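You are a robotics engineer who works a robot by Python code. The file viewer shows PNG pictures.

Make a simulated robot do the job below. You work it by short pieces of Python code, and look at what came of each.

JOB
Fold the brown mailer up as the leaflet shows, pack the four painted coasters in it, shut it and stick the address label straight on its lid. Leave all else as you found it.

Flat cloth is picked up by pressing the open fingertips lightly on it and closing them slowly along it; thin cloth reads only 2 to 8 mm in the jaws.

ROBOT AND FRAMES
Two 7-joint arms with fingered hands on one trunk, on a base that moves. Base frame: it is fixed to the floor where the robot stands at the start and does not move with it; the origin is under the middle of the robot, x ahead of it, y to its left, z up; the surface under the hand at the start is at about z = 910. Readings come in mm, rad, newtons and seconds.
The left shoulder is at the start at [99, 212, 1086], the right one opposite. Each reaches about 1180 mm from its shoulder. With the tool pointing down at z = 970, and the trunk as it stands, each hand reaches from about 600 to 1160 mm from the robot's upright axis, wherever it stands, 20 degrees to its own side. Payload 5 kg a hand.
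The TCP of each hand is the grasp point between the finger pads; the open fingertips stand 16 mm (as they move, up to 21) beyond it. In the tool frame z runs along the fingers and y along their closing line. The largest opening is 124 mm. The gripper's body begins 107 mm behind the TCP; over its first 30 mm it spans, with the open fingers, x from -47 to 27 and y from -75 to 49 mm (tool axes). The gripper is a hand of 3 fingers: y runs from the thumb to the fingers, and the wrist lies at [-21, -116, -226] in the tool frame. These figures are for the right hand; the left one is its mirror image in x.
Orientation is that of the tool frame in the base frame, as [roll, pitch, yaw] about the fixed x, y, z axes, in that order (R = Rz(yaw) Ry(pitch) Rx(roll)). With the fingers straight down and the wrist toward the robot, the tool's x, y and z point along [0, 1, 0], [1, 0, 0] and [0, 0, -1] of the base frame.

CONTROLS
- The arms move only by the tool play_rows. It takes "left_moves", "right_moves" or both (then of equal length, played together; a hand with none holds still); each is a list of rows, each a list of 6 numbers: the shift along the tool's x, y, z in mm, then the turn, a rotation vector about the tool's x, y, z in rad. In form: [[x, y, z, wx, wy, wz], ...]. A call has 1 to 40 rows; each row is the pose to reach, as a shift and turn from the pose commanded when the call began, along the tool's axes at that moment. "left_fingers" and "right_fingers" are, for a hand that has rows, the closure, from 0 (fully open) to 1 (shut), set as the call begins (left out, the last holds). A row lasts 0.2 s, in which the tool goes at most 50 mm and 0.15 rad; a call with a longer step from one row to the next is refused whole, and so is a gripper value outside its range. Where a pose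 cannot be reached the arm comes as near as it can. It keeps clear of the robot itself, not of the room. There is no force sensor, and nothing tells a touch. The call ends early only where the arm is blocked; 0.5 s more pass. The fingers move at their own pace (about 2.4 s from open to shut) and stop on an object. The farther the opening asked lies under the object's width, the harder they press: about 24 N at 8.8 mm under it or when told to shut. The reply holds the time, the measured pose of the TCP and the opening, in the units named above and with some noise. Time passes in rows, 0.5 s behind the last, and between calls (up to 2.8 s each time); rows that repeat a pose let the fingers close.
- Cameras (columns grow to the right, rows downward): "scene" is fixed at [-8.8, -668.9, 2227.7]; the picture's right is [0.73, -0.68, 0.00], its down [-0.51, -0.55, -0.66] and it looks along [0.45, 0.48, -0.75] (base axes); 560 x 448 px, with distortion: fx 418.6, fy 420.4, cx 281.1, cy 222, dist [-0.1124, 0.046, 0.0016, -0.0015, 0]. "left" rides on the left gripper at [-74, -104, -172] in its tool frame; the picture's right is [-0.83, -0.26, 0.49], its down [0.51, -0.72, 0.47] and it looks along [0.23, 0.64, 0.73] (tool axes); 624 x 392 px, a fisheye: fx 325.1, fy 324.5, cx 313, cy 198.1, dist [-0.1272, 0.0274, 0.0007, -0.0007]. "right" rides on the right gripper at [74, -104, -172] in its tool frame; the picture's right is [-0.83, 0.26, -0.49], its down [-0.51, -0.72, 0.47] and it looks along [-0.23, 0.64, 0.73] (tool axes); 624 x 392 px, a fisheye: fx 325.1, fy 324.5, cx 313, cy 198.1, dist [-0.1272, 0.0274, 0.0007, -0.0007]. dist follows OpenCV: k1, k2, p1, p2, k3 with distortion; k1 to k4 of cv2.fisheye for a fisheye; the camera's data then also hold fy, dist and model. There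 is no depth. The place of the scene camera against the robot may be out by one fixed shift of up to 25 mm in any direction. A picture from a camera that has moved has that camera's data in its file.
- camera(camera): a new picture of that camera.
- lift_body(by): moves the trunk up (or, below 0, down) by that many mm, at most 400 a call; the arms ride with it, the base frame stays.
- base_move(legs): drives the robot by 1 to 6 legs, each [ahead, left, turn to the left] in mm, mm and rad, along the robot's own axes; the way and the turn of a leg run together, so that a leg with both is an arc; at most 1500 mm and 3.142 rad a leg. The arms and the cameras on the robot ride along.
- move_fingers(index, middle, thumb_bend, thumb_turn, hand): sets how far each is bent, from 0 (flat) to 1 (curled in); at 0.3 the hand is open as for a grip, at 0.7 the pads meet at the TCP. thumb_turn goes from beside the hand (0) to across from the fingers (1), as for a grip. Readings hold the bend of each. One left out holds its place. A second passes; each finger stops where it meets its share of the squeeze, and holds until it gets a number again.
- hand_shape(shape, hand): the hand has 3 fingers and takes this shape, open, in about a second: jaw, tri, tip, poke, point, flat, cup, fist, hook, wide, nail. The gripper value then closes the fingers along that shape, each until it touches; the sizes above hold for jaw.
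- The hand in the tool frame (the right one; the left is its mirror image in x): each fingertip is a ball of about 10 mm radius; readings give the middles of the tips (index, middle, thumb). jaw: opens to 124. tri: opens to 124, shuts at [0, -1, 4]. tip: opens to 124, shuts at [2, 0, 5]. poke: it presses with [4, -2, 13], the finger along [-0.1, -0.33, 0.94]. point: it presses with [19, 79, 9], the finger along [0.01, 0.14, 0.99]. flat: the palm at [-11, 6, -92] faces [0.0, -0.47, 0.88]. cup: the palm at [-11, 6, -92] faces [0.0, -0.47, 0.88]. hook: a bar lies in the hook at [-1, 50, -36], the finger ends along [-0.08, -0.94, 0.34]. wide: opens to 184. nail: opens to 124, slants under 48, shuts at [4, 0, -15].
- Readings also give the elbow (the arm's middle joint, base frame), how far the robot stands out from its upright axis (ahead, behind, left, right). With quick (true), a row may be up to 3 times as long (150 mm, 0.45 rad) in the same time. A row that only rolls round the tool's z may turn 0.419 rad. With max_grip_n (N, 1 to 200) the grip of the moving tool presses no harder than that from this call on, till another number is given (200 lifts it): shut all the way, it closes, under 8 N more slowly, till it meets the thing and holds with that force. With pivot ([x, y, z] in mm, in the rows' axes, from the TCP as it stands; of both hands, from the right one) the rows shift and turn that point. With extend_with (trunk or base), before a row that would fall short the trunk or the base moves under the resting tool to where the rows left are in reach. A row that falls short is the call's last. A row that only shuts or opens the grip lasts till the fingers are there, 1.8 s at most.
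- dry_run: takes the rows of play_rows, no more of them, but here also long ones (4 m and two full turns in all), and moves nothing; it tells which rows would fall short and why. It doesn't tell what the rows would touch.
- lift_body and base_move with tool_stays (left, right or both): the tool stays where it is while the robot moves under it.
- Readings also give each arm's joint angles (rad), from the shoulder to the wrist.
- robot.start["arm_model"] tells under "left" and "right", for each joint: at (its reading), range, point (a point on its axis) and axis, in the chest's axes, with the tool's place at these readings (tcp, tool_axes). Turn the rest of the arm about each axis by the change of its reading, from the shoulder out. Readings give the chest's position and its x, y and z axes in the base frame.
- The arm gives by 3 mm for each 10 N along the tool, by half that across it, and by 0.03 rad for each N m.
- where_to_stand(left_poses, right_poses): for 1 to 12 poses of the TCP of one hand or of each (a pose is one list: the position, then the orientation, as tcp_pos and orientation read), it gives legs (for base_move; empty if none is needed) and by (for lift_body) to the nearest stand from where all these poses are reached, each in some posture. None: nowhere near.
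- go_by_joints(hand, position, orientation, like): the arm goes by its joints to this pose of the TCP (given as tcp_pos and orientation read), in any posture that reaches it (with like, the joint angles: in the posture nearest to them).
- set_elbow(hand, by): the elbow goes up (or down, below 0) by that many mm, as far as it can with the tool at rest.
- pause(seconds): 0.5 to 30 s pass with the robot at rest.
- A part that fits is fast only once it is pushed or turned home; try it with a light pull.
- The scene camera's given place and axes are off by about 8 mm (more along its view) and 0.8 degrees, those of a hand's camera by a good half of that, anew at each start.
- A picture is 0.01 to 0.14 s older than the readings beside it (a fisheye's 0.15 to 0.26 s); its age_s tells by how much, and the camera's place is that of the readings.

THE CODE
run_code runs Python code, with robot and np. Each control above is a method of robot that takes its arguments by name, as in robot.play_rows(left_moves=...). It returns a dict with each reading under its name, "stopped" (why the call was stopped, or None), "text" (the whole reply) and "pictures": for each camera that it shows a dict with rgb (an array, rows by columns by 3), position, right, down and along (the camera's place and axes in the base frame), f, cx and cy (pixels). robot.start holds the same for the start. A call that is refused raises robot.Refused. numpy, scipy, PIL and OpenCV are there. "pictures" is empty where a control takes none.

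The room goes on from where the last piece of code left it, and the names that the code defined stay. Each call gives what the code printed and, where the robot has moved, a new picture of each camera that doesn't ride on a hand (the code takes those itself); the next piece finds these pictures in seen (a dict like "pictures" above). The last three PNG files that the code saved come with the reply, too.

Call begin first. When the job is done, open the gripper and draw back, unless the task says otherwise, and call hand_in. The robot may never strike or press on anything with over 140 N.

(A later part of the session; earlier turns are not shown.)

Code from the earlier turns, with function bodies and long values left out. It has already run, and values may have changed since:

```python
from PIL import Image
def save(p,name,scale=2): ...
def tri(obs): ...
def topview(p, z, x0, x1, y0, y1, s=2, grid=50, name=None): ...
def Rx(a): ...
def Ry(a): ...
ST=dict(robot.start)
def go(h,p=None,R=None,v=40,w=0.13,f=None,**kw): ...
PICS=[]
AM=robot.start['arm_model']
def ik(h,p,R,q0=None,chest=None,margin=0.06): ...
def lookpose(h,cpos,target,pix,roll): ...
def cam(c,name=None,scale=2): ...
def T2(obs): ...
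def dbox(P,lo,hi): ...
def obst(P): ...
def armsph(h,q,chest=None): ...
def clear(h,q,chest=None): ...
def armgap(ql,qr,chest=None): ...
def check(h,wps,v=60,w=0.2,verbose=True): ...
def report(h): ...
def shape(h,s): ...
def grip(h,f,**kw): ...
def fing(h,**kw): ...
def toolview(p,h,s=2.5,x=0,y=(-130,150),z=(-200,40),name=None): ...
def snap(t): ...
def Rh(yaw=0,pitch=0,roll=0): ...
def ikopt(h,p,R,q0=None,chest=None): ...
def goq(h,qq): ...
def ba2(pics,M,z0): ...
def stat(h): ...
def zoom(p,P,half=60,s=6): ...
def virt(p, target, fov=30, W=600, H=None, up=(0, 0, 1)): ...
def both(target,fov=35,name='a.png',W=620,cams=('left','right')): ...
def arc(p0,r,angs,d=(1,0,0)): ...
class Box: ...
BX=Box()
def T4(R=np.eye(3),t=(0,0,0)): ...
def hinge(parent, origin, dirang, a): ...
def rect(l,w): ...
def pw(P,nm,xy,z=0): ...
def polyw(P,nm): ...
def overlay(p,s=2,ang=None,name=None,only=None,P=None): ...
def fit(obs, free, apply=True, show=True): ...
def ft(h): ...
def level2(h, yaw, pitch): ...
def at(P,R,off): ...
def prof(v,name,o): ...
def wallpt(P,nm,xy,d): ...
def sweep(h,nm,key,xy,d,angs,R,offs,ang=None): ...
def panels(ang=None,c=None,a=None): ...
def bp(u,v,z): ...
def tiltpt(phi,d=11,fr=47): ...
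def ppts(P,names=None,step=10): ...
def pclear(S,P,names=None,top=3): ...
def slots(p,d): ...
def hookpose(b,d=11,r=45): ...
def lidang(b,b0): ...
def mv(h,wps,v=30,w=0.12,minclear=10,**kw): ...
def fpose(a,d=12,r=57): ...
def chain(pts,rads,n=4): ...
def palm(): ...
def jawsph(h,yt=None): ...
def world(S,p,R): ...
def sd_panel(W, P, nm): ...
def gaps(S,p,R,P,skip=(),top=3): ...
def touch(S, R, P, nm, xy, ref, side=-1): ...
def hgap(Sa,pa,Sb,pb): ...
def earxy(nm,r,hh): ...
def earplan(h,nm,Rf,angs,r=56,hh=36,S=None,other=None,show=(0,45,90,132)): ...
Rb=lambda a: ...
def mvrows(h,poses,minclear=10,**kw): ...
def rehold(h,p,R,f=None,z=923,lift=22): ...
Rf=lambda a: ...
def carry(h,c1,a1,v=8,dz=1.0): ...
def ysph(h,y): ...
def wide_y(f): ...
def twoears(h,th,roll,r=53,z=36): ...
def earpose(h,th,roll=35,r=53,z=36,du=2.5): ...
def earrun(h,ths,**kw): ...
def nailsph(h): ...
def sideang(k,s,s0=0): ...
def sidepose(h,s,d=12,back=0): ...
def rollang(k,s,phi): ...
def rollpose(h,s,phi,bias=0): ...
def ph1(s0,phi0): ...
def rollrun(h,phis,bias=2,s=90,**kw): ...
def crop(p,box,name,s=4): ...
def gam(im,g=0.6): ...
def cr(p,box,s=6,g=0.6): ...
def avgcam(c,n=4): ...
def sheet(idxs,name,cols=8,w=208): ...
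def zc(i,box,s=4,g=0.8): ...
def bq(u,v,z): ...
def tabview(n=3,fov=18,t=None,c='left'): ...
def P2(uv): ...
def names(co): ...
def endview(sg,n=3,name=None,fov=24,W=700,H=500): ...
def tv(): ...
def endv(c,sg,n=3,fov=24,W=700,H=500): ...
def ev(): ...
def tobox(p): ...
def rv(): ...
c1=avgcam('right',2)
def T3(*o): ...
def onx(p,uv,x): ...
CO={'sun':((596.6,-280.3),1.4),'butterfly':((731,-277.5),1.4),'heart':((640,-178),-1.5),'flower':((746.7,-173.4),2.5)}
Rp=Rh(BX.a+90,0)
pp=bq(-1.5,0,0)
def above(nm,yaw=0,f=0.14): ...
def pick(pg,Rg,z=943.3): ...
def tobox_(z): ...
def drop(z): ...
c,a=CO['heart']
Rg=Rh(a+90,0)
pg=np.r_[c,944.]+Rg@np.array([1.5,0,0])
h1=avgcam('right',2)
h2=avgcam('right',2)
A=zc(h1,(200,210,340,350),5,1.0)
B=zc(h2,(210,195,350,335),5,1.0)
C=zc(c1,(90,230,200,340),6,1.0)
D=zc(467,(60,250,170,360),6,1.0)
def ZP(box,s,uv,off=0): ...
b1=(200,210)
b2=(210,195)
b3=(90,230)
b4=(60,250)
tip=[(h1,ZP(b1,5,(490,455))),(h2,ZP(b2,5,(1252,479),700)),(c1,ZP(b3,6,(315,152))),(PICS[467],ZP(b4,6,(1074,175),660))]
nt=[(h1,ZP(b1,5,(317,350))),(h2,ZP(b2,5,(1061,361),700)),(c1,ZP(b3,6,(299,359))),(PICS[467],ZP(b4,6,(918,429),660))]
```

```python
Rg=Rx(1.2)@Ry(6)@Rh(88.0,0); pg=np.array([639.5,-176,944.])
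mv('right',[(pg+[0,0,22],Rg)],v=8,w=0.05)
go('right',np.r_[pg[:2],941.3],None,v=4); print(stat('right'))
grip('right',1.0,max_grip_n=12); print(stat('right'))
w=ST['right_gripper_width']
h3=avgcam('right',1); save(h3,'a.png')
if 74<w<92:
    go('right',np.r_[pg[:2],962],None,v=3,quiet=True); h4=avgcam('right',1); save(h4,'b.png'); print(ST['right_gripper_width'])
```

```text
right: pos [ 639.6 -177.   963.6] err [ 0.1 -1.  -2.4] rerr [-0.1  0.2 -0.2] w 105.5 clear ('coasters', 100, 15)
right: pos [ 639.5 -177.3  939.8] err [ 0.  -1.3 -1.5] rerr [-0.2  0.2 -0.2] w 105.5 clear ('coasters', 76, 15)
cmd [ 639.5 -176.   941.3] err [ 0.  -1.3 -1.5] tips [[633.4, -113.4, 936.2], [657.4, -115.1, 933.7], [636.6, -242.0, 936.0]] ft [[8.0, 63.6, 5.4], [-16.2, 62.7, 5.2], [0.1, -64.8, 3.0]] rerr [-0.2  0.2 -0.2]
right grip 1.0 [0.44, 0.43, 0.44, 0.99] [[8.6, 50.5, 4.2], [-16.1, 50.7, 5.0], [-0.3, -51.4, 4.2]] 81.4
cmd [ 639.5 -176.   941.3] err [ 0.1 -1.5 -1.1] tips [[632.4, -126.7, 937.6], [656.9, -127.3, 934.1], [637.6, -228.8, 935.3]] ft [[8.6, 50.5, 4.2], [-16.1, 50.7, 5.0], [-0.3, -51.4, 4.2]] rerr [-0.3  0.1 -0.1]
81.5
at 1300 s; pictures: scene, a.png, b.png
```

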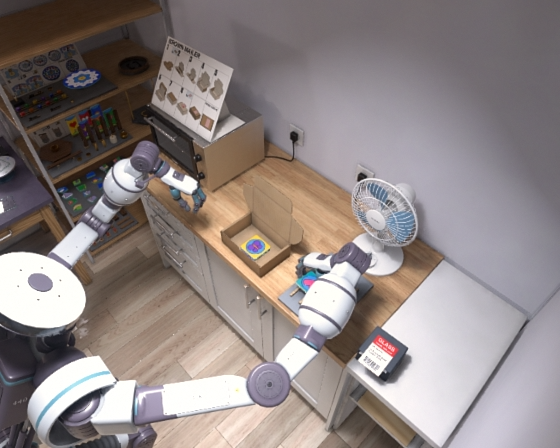

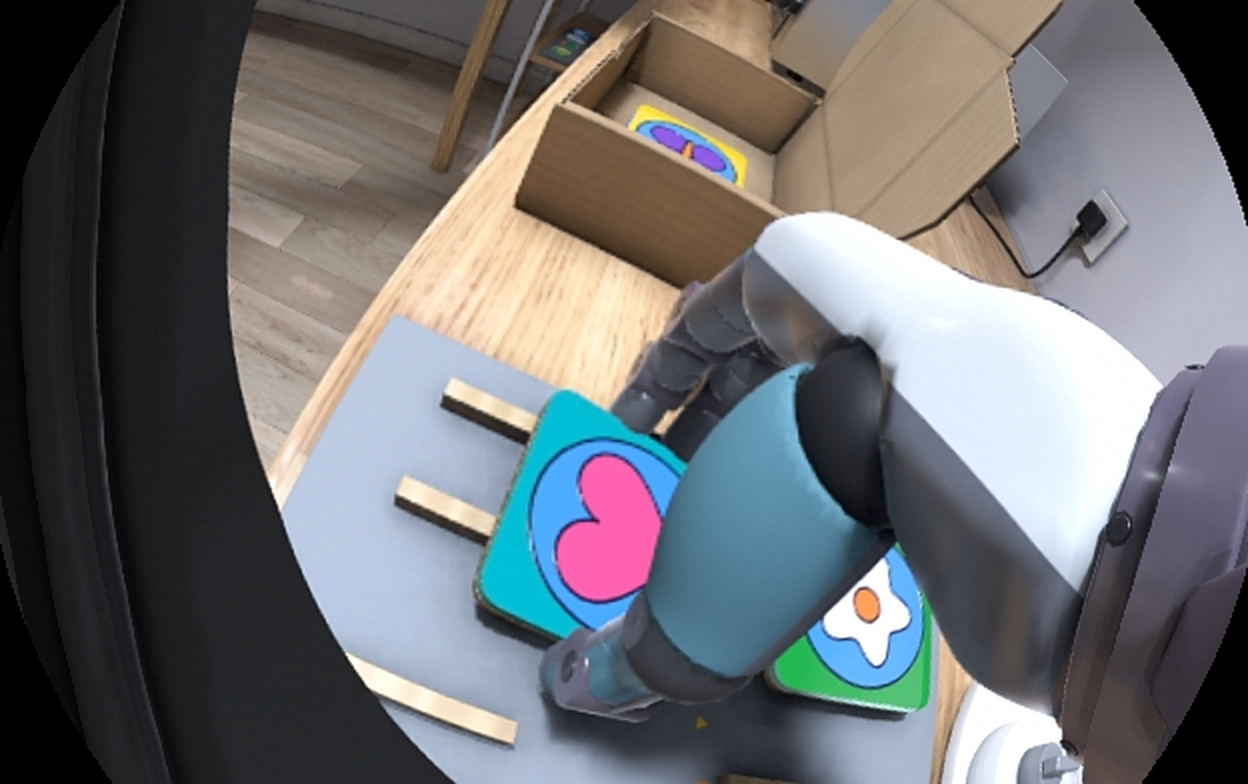

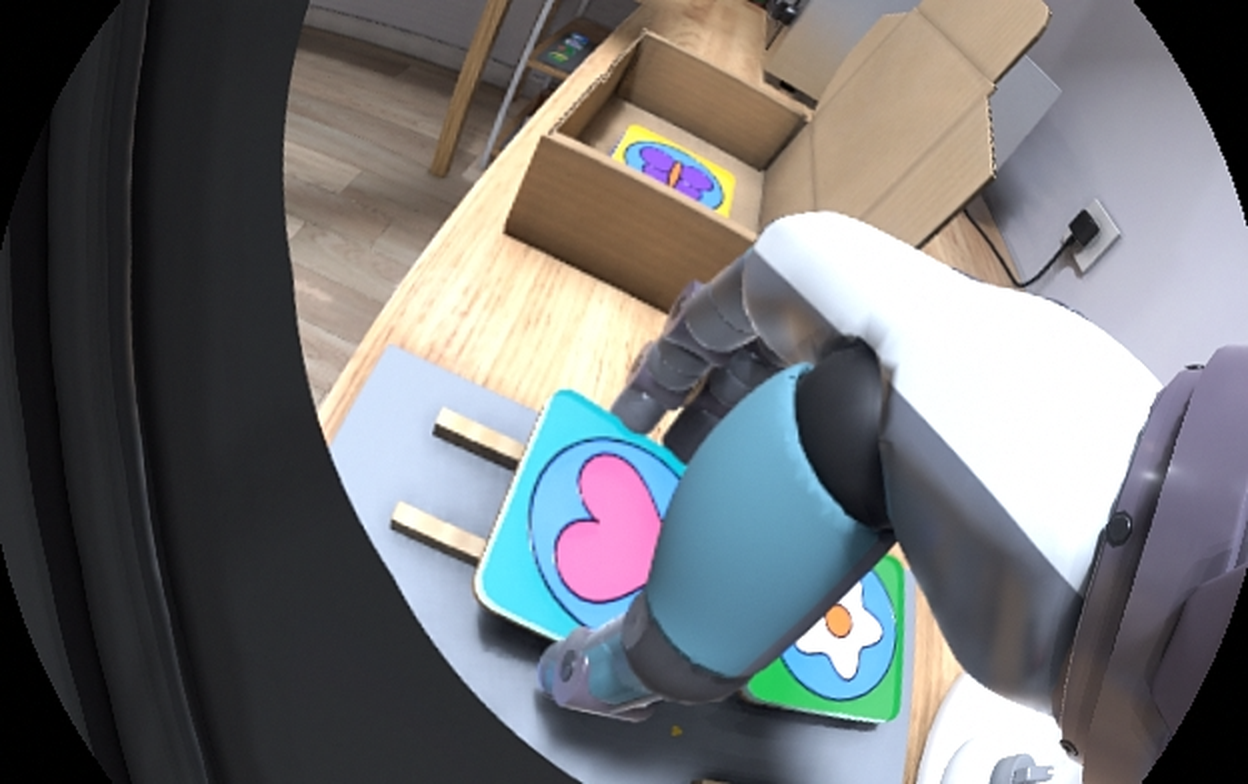

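```python
mv('right',[(np.r_[pg[:2]-[10,0],1025],Rg)],v=12)
Rp0=Rp.copy(); Rp=Rx(1.0)@Ry(-1.6)@Rp0
mv('right',[(np.r_[pp[:2]-[8,0],1025],Rp)],v=18,w=0.1,quiet=True)
mv('right',[(np.r_[pp[:2]+[0,1],985],Rp),(np.r_[pp[:2]+[0,1],948],Rp)],v=8)
print(stat('right'),ST['right_gripper_width'])
a=avgcam('right',1); save(a,'a.png')
```

```text
right: pos [ 630.8 -176.1 1024.6] err [ 1.3 -0.1 -0.4] rerr [-0.3  0.  -0.1] w 81.5 clear ('fan', 112, 11)
right: pos [621.7 103.8 947.6] err [ 0.5 -0.9 -0.4] rerr [-0.1  0.2 -0.1] w 81.5 clear ('coasters', 110, 8)
cmd [621.2 104.7 948. ] err [ 0.5 -0.9 -0.4] tips [[613.4, 154.4, 944.0], [638.1, 154.5, 943.8], [621.9, 52.5, 942.6]] ft [[8.6, 50.5, 4.2], [-16.1, 50.7, 5.0], [-0.3, -51.4, 4.2]] rerr [-0.1  0.2 -0.1] 81.5
at 1308 s; pictures: scene, a.png
```

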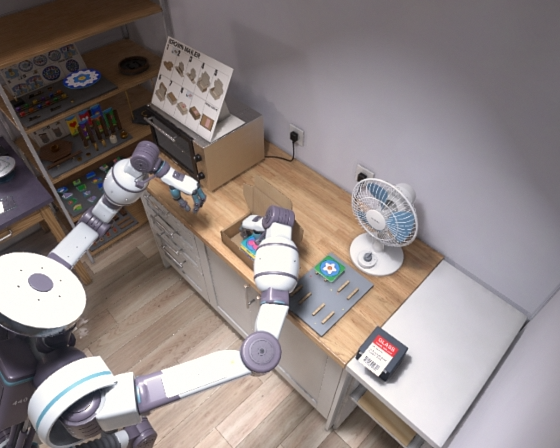

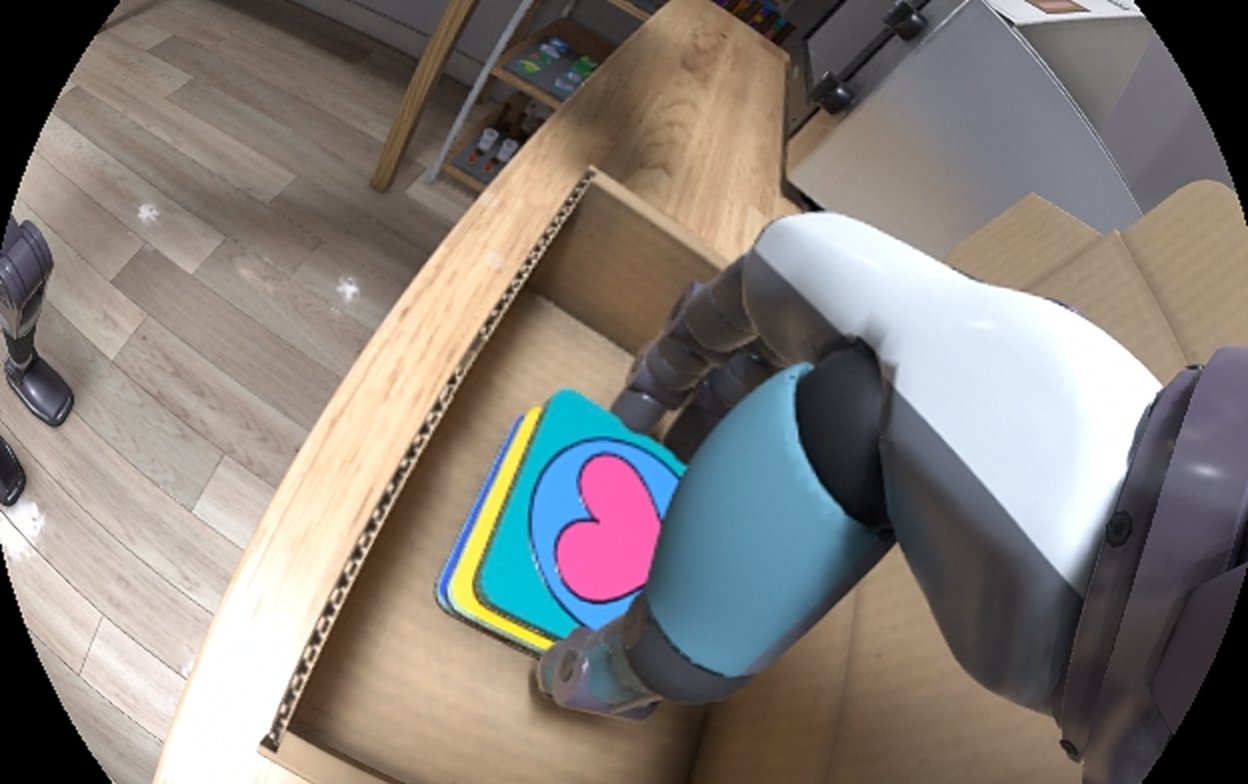

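```python
pp0=pp.copy(); pp=pp0+np.array([-3,0,0])
go('right',np.r_[pp[:2]+[0,1],946],None,v=2,quiet=True)
a=drop(940.8); save(a,'a.png')
pp=pp0; Rp=Rp0
pg,Rg=above('flower',0)
b=avgcam('right',2); save(b,'b.png'); print(stat('right'))
topview(b,942,660,820,-240,-100,s=4,grid=20,name='c.png')
```

```text
right: pos [619.5 103.1 941.2] err [ 1.3 -1.6  0.4] rerr [-0.1 -0.1 -0.1] w 81.5 clear ('coasters', 105, 8)
right grip 0.2 [0.38, 0.38, 0.38, 0.98] [[9.6, 59.9, 5.7], [-16.0, 59.1, 4.5], [-0.4, -61.0, 2.7]] 99.6
right: pos [ 746.7 -172.4  965.8] err [ 0.1 -0.5 -2.2] rerr [-0.1 -0.2 -0.2] w 106.9 clear ('fan', 75, 15)
cmd [ 746.6 -171.9  968. ] err [ 0.1 -0.5 -2.2] tips [[809.7, -160.5, 961.0], [810.4, -185.8, 961.0], [682.4, -174.5, 960.9]] ft [[9.4, 63.4, 4.9], [-15.9, 63.1, 5.0], [0.5, -64.3, 4.7]] rerr [-0.1 -0.2 -0.2]
at 1319 s; pictures: scene, a.png, b.png, c.png
```

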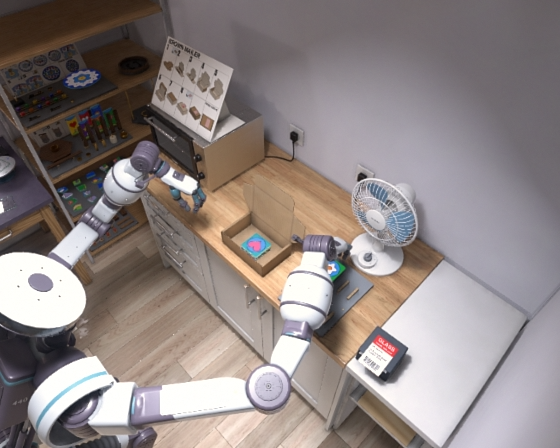

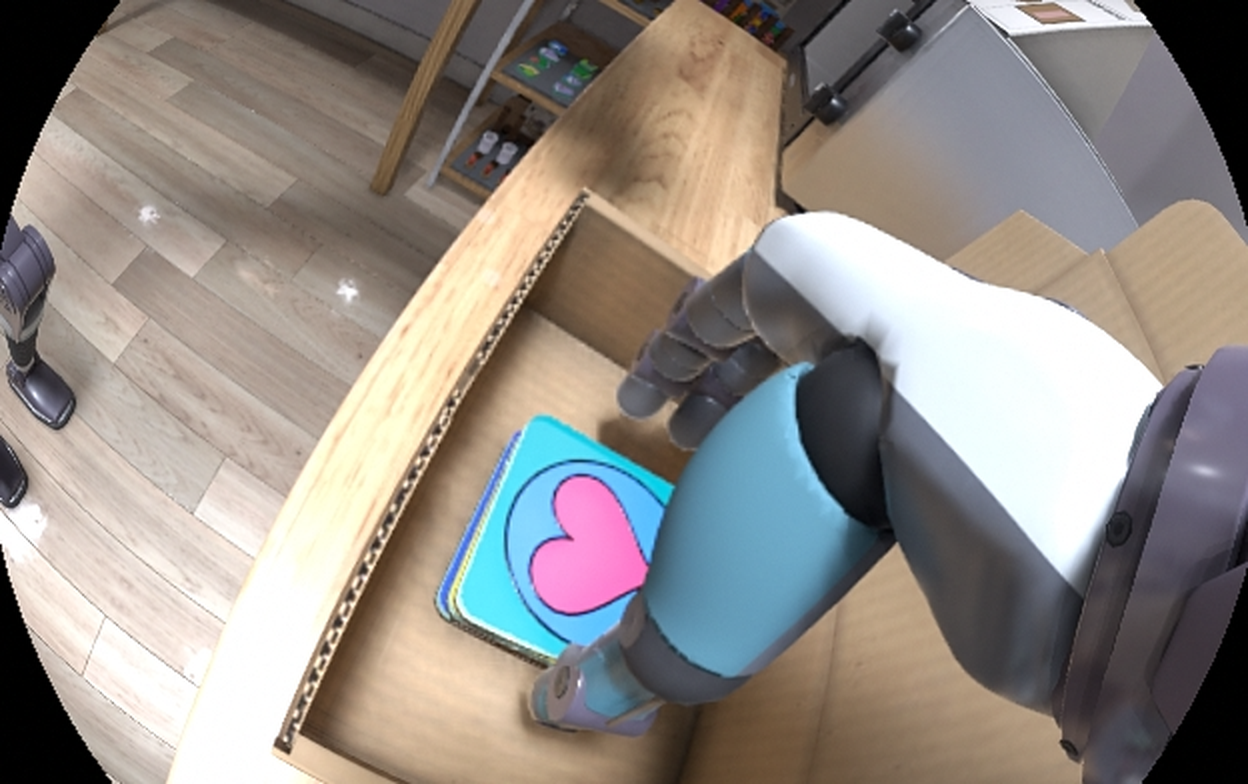

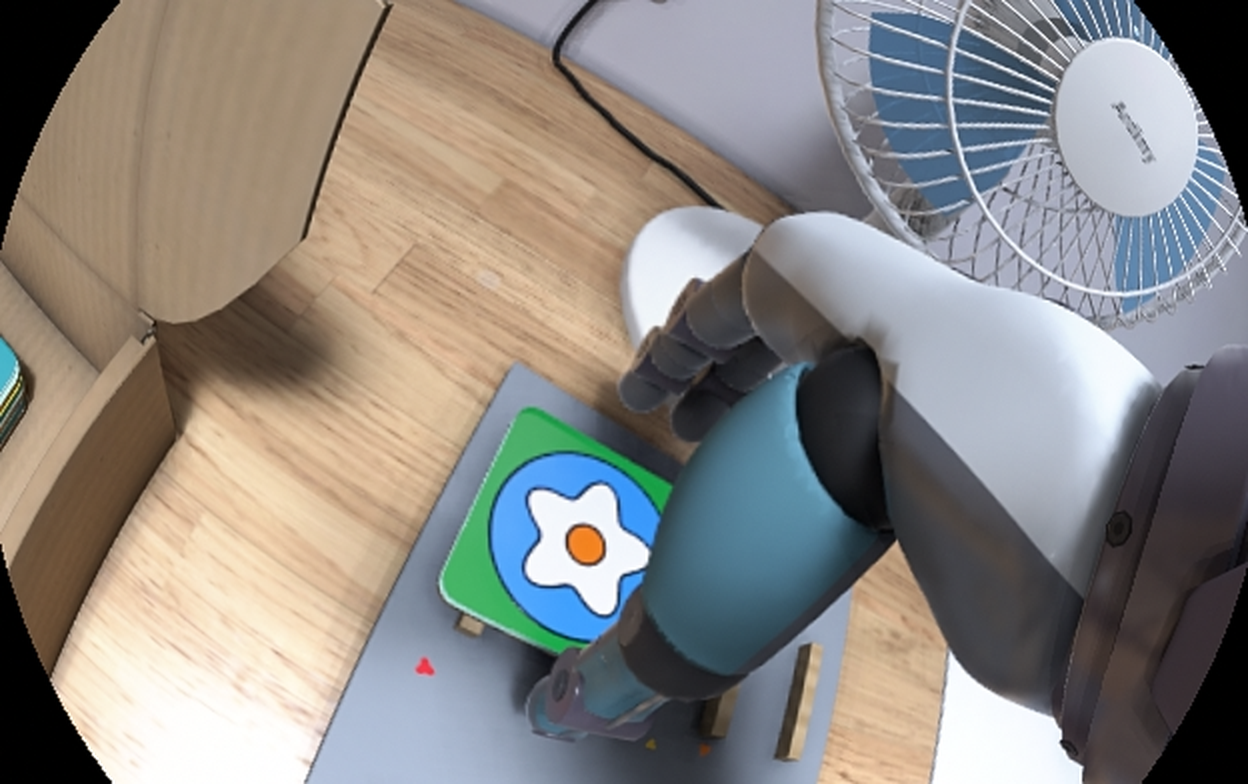

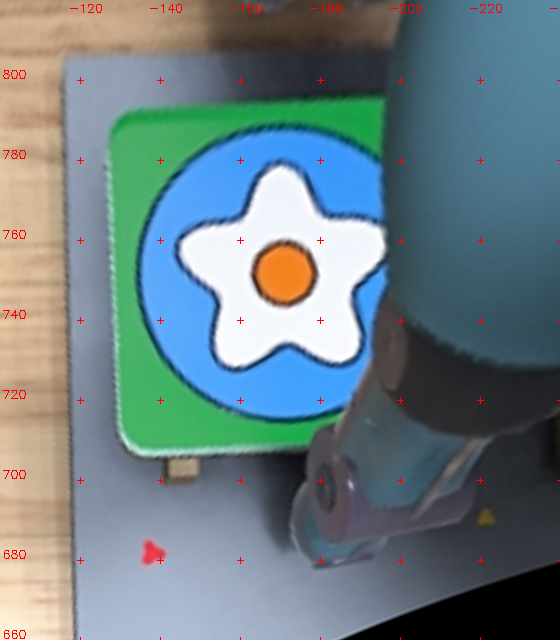

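```python
CO['flower']=((750.5,-171.8),2.5)
pg=np.r_[CO['flower'][0],944.]+Rg@np.array([1.5,0,0])
mv('right',[(pg+[0,0,22],Rg)],v=4,quiet=True)
zt=pick(pg,Rg); print(zt)
a=avgcam('right',1); save(a,'a.png')
tobox_(957)
print(stat('right'),ST['right_gripper_width'])
b=avgcam('right',1); save(b,'b.png')
```

```text
right: pos [ 750.4 -173.   941.8] err [-0.  -2.7 -1.5] rerr [ 0.  -0.1 -0.3] w 106.9 clear ('fan', 77, 15)
right grip 1.0 [0.45, 0.44, 0.44, 0.99] [[7.6, 49.2, 4.6], [-16.7, 50.3, 5.5], [-0.2, -52.7, 3.5]] 80.7
right: pos [ 741.3 -170.3 1023.9] err [ 0.9  0.  -1.1] rerr [-0.1 -0.1 -0.2] w 79.8 clear ('fan', 81, 15)
941.8
right: pos [621.7 103.8 956.8] err [ 0.5 -0.9 -0.2] rerr [0.1 0.1 0. ] w 79.9 clear ('coasters', 120, 8)
cmd [621.2 104.7 957. ] err [ 0.5 -0.9 -0.2] tips [[613.5, 152.4, 951.4], [638.5, 152.7, 951.1], [621.8, 51.1, 953.2]] ft [[8.3, 48.6, 5.5], [-16.7, 48.9, 5.8], [-0.2, -52.7, 3.5]] rerr [0.1 0.1 0. ] 79.9
at 1333 s; pictures: scene, a.png, b.png
```

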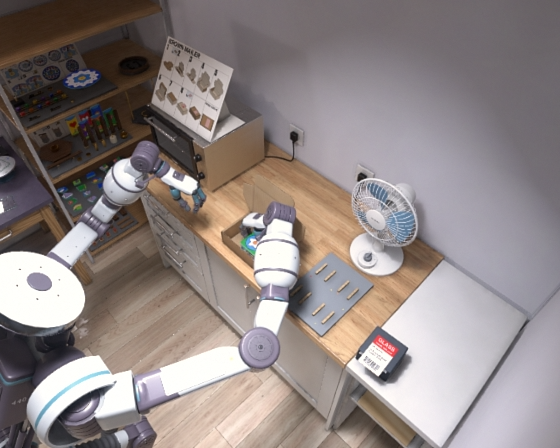

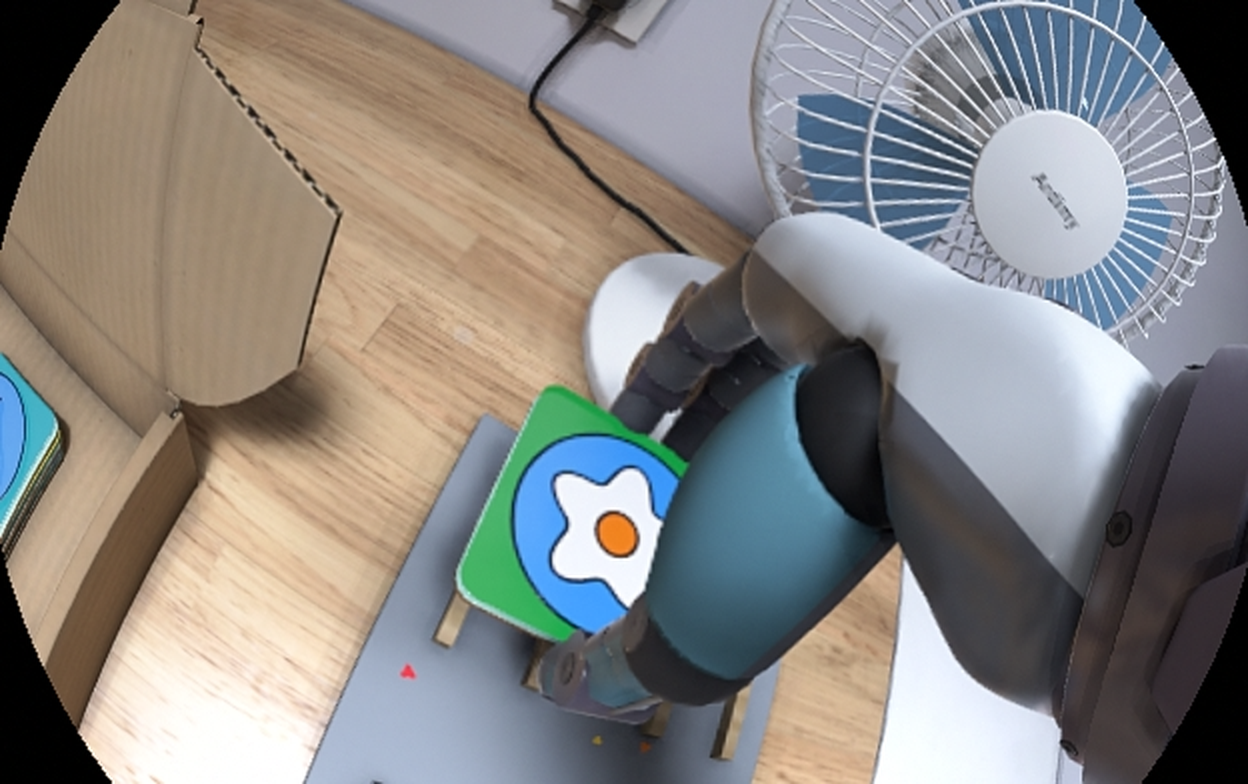

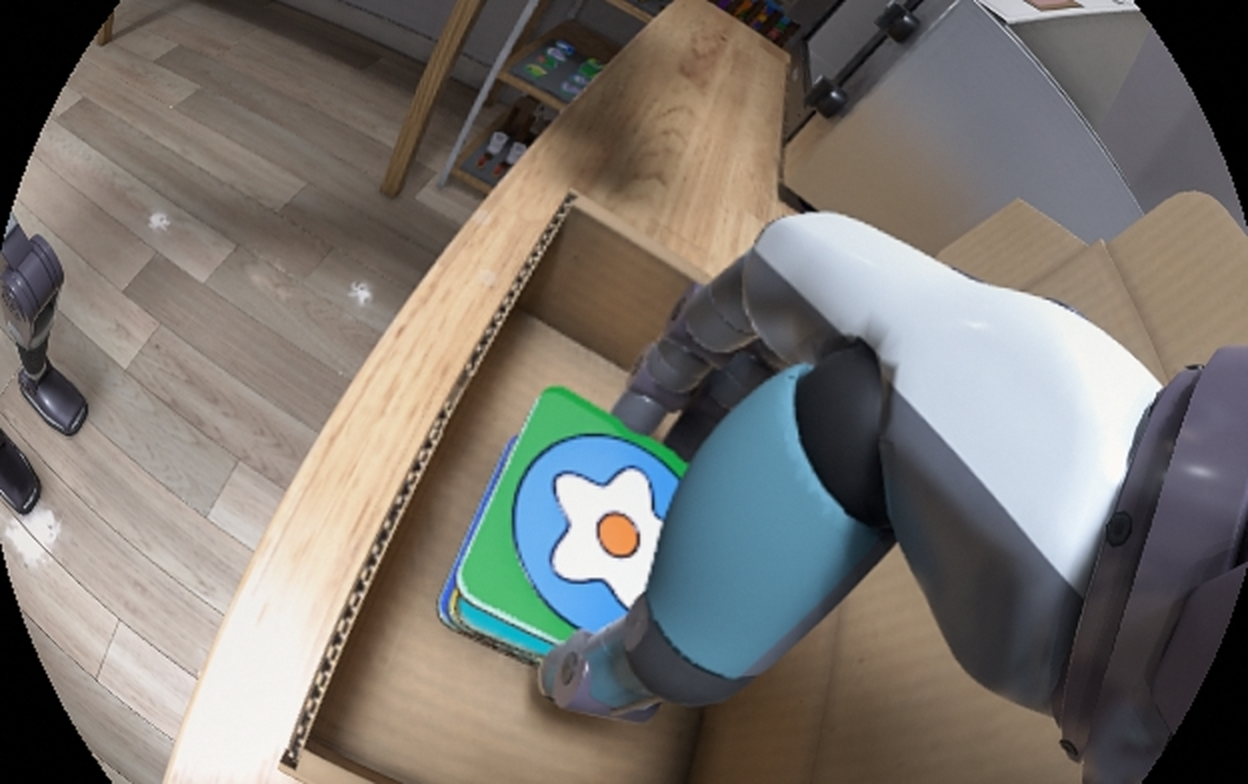

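```python
a=drop(948.8); save(a,'a.png')
mv('right',[(np.array([590,40,1060.]),Rh(70,0))],v=15,quiet=True)
b=avgcam('right',2); save(b,'b.png'); overlay(b,name='c.png')
print(vars(BX) if not isinstance(BX,type) else {k:v for k,v in BX.__dict__.items() if not k.startswith('__')})
```

```text
right: pos [621.8 103.3 947.1] err [ 0.6 -1.4 -1.7] rerr [0.1 0.1 0. ] w 79.9 clear ('coasters', 113, 8)
right grip 0.2 [0.38, 0.38, 0.38, 0.98] [[8.9, 59.2, 5.1], [-15.7, 59.3, 4.9], [-0.9, -60.5, 4.2]] 98.9
{'c': array([622.75 , 103.745]), 'a': np.float64(-0.11345643414880788), 'z': 911.0, 'ang': {'front': np.float64(91.59821324351766), 'back': np.float64(84.11233356238547), 'lid': np.float64(0.34952351095385703), 'tuck': 0, 'dustL': 0, 'dustR': 0, 'eFL': 90, 'eFR': 90, 'eBL': 90, 'eBR': 90, 'sL': 90, 'sR': 90, 'rL': 90, 'rR': 90, 'iL': 90, 'iR': 90, 'tilt': 0, 'roll': 0, 'dz': 0}}
at 1340 s; pictures: scene, a.png, b.png, c.png
```

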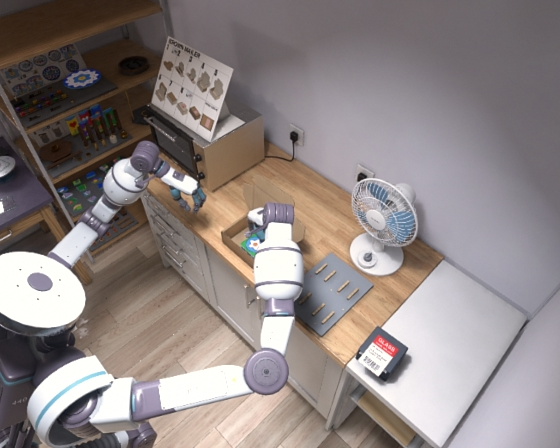

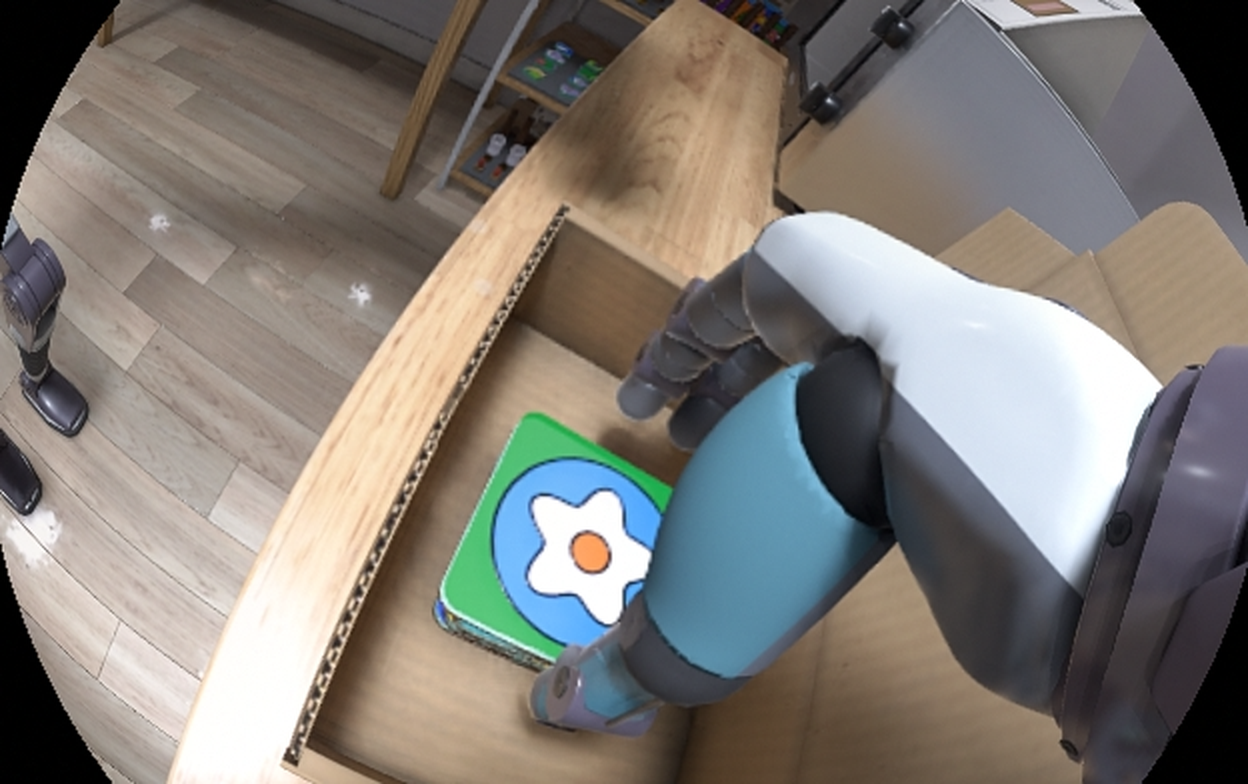

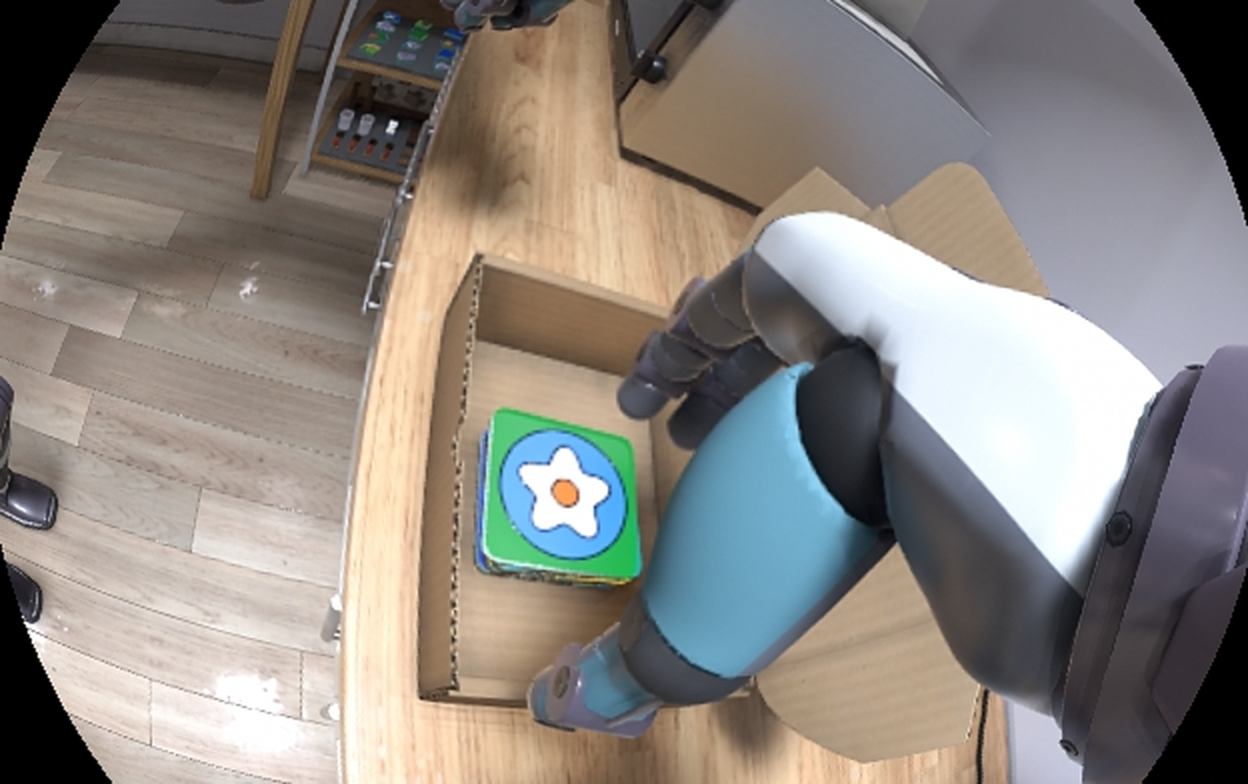

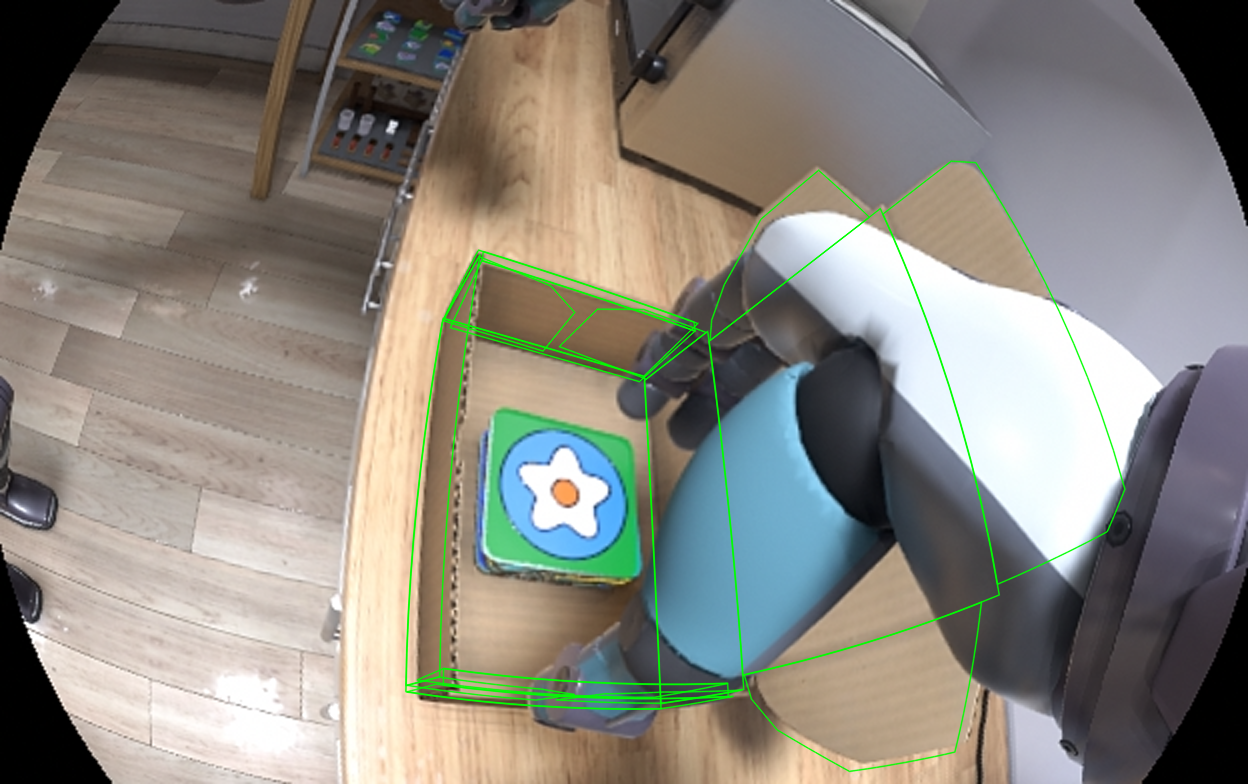

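```python
save(PICS[1],'a.png'); save(PICS[2],'b.png'); save(PICS[3],'c.png')
```

```text
at 1340 s; pictures: a.png, b.png, c.png
```

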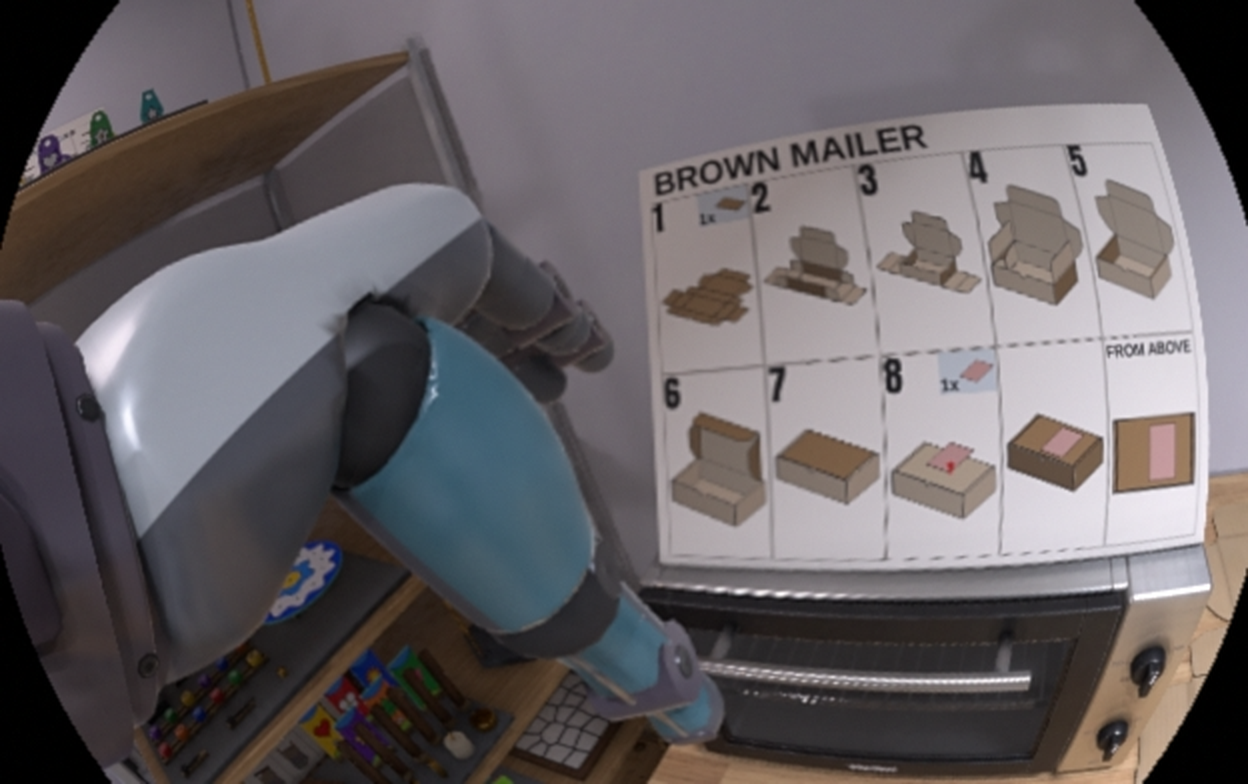

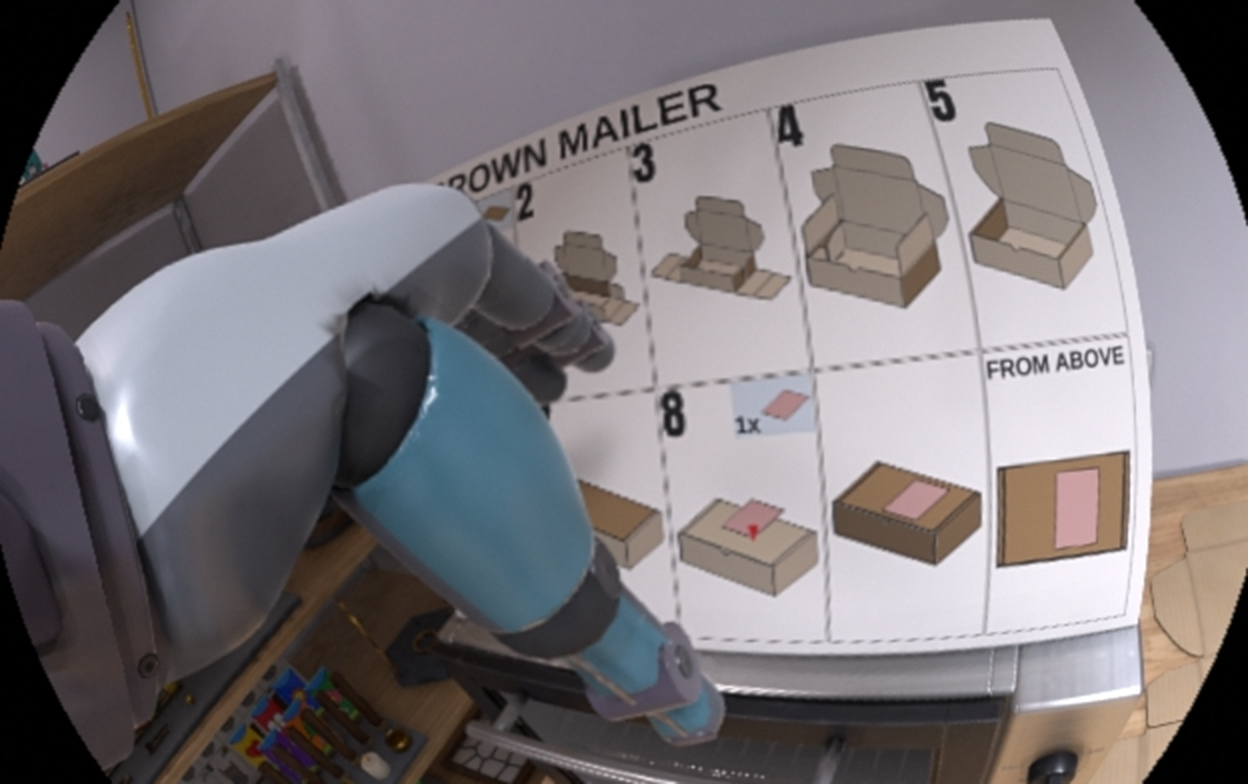

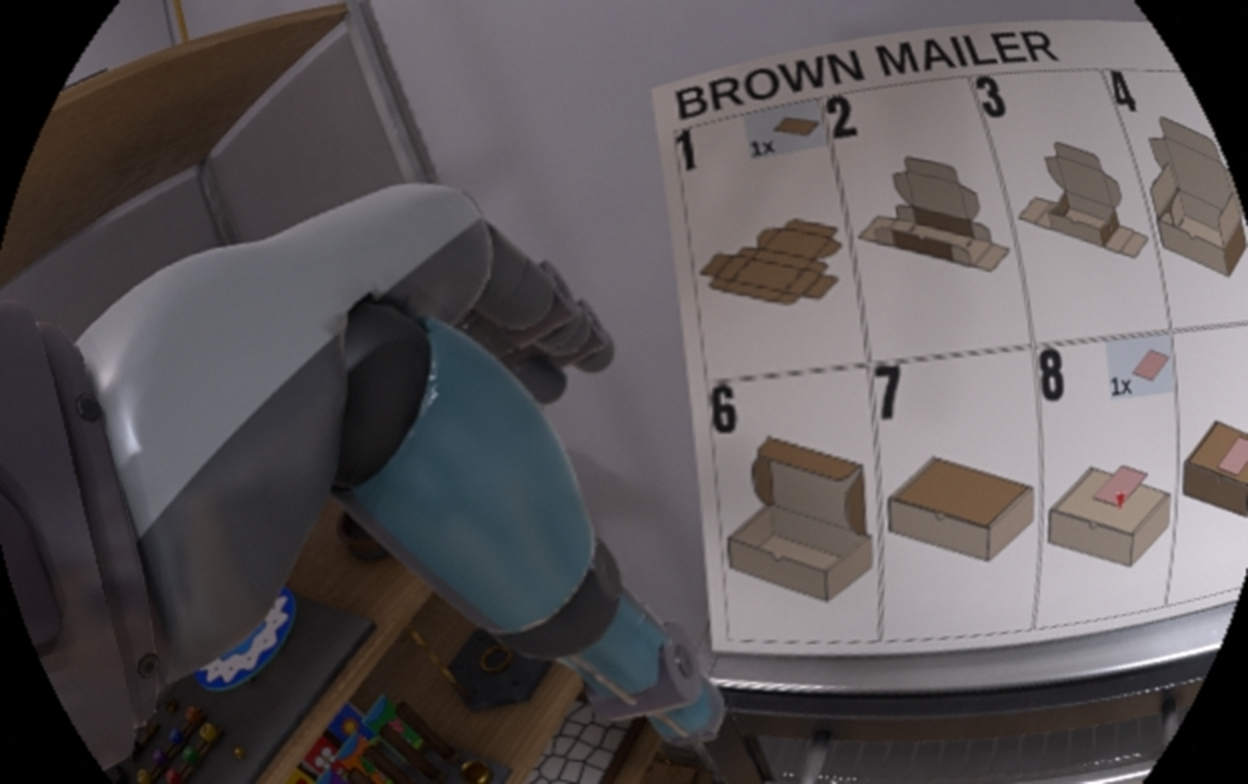

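```python
def lk(h,cpos,target,pix=None,roll=0,name=None,v=30,n=2,do=True):
    pix=pix or ((440,196) if h=='left' else (186,196))
    P,R=lookpose(h,np.array(cpos,float),target,pix,roll); q,e=ik(h,P,R)
    print('look',h,P.round(),'z',R[:,2].round(2),'ik',round(e,1),q.round(2),clear(h,q),gaps(jawsph(h),P,R,panels()))
    if do:
        mv(h,[(P,R)],v=v,quiet=True); a=avgcam(h,n)
        if name: save(a,name)
        return a
print(np.round(AM['right']['range'],2).tolist())
for cp in [(520,400,1200),(480,380,1150),(560,400,1250)]:
    lk('left',cp,(690,104,1090),do=False)
def tuckpose(tau,lid,pitch,d=47,v=0):
    P=panels({'tuck':tau,'lid':lid}); C=pw(P,'tuck',(d,v)); R=Rh(BX.a,pitch)
    return C-R@np.array([-2,0,5.]),R,P
q=np.array(ST['right_joint angles'])
for tau in [0,15,30,45,60,75,90,100]:
    lid=tau*0.11; th=BX.ang['back']-90+lid+tau; pitch=min(th,82)
    p,R,P=tuckpose(tau,lid,pitch); q,e=ikopt('right',p,R,q) if tau==0 else ik('right',p,R,q)
    print(tau,round(pitch),p.round(),round(e,1),q.round(2),clear('right',q),gaps(ysph('right',11),p,R,P,skip=('tuck',)))
print(ST['right_joint angles'])
```

```text
[[-1.15, 2.97], [-0.4, 2.57], [-2.57, 2.57], [0.03, 2.51], [-2.86, 2.86], [-2.01, 2.01], [-3.0, 3.0]]
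look left [ 661.  295. 1078.] z [ 0.1  -0.74 -0.66] ik 0.0 [ 1.52  0.49 -0.17  1.53  1.33 -1.25  0.23] ('oven', 26, 12) [(31, 'dustL', 22), (75, 'lid', 12), (86, 'tuck', 8)]
look left [ 645.  282. 1053.] z [ 0.25 -0.78 -0.57] ik 0.0 [ 1.34  0.42 -0.06  1.71  1.19 -1.11  0.29] ('oven', 72, 15) [(37, 'dustL', 21), (75, 'lid', 12), (79, 'rL', 38)]
look left [ 679.  298. 1103.] z [-0.03 -0.66 -0.75] ik 0.0 [ 1.71  0.49 -0.28  1.34  1.38 -1.41  0.17] ('oven', 19, 12) [(24, 'dustL', 12), (70, 'lid', 12), (76, 'tuck', 11)]
0 -6 [ 724.  106. 1174.] 0.0 [ 2.44  0.22 -1.32  0.95  1.24 -1.56  0.7 ] ('fan', 204, 15) [(36, 'lid', 12), (96, 'dustR', 25), (97, 'dustL', 12)]
15 11 [ 705.  106. 1173.] 0.0 [ 2.4   0.39 -1.33  1.35  1.02 -1.44  0.94] ('fan', 239, 15) [(36, 'lid', 12), (96, 'dustR', 25), (97, 'dustL', 12)]
30 27 [ 686.  106. 1169.] 0.0 [ 2.35  0.49 -1.36  1.64  0.72 -1.37  1.15] ('coasters', 270, 8) [(36, 'lid', 12), (95, 'dustR', 25), (97, 'dustL', 12)]
45 44 [ 670.  106. 1160.] 0.0 [ 2.27  0.56 -1.4   1.84  0.34 -1.34  1.34] ('coasters', 232, 8) [(36, 'lid', 12), (95, 'dustR', 25), (96, 'dustL', 12)]
60 61 [ 657.  106. 1148.] 0.0 [ 2.19  0.59 -1.47  1.94 -0.08 -1.35  1.5 ] ('coasters', 191, 8) [(36, 'lid', 12), (94, 'dustR', 25), (96, 'dustL', 12)]
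75 77 [ 647.  106. 1134.] 0.0 [ 2.1   0.59 -1.56  1.95 -0.51 -1.38  1.67] ('counter', 136, 11) [(36, 'lid', 12), (94, 'dustR', 25), (95, 'dustL', 12)]
90 82 [ 642.  106. 1120.] 0.0 [ 2.07  0.59 -1.6   1.94 -0.64 -1.41  1.72] ('counter', 108, 11) [(34, 'lid', 12), (87, 'front', 47), (92, 'dustR', 25)]
100 82 [ 640.  106. 1111.] 0.0 [ 2.06  0.59 -1.6   1.94 -0.66 -1.41  1.73] ('counter', 102, 11) [(32, 'lid', 12), (81, 'front', 47), (89, 'iL', 53)]
[2.199, 0.63, -1.22, 1.452, 1.784, -1.333, -0.389]
at 1340 s; pictures: none, as the robot has not moved
```

```python
a=lk('left',(440,390,1170),(680,104,1080),pix=(480,190))
p,R,P=tuckpose(0,0,-5.5)
mv('right',[(np.array([560,30,1150.]),Rh(40,0)),(np.array([590,90,1250.]),Rh(0,0)),(p+[4,0,70],R)],v=25,f=0.55)
a=avgcam('left',2); b=avgcam('right',2)
overlay(a,name='a.png'); overlay(b,name='b.png'); print(stat('right'))
```

```text
look left [ 613.  332. 1057.] z [ 0.35 -0.67 -0.66] ik 0.0 [ 1.3   0.56 -0.08  1.86  1.03 -1.15  0.51] ('oven', 76, 15) [(92, 'dustL', 12), (120, 'rL', 38), (120, 'sL', 38)]
right: pos [ 728.2  104.4 1241.4] err [ 0.4 -1.1 -2.2] rerr [-0.1 -0.1  0.1] w 55.5 clear ('fan', 221, 15)
cmd [ 727.8  105.5 1243.6] err [ 0.4 -1.1 -2.2] tips [[765.6, 112.3, 1232.9], [764.1, 87.7, 1233.1], [689.1, 104.3, 1242.0]] ft [[7.9, 38.0, 5.0], [-16.7, 36.5, 4.9], [-0.1, -39.0, 3.1]] rerr [-0.1 -0.1  0.1]
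at 1347 s; pictures: scene, a.png, b.png
```

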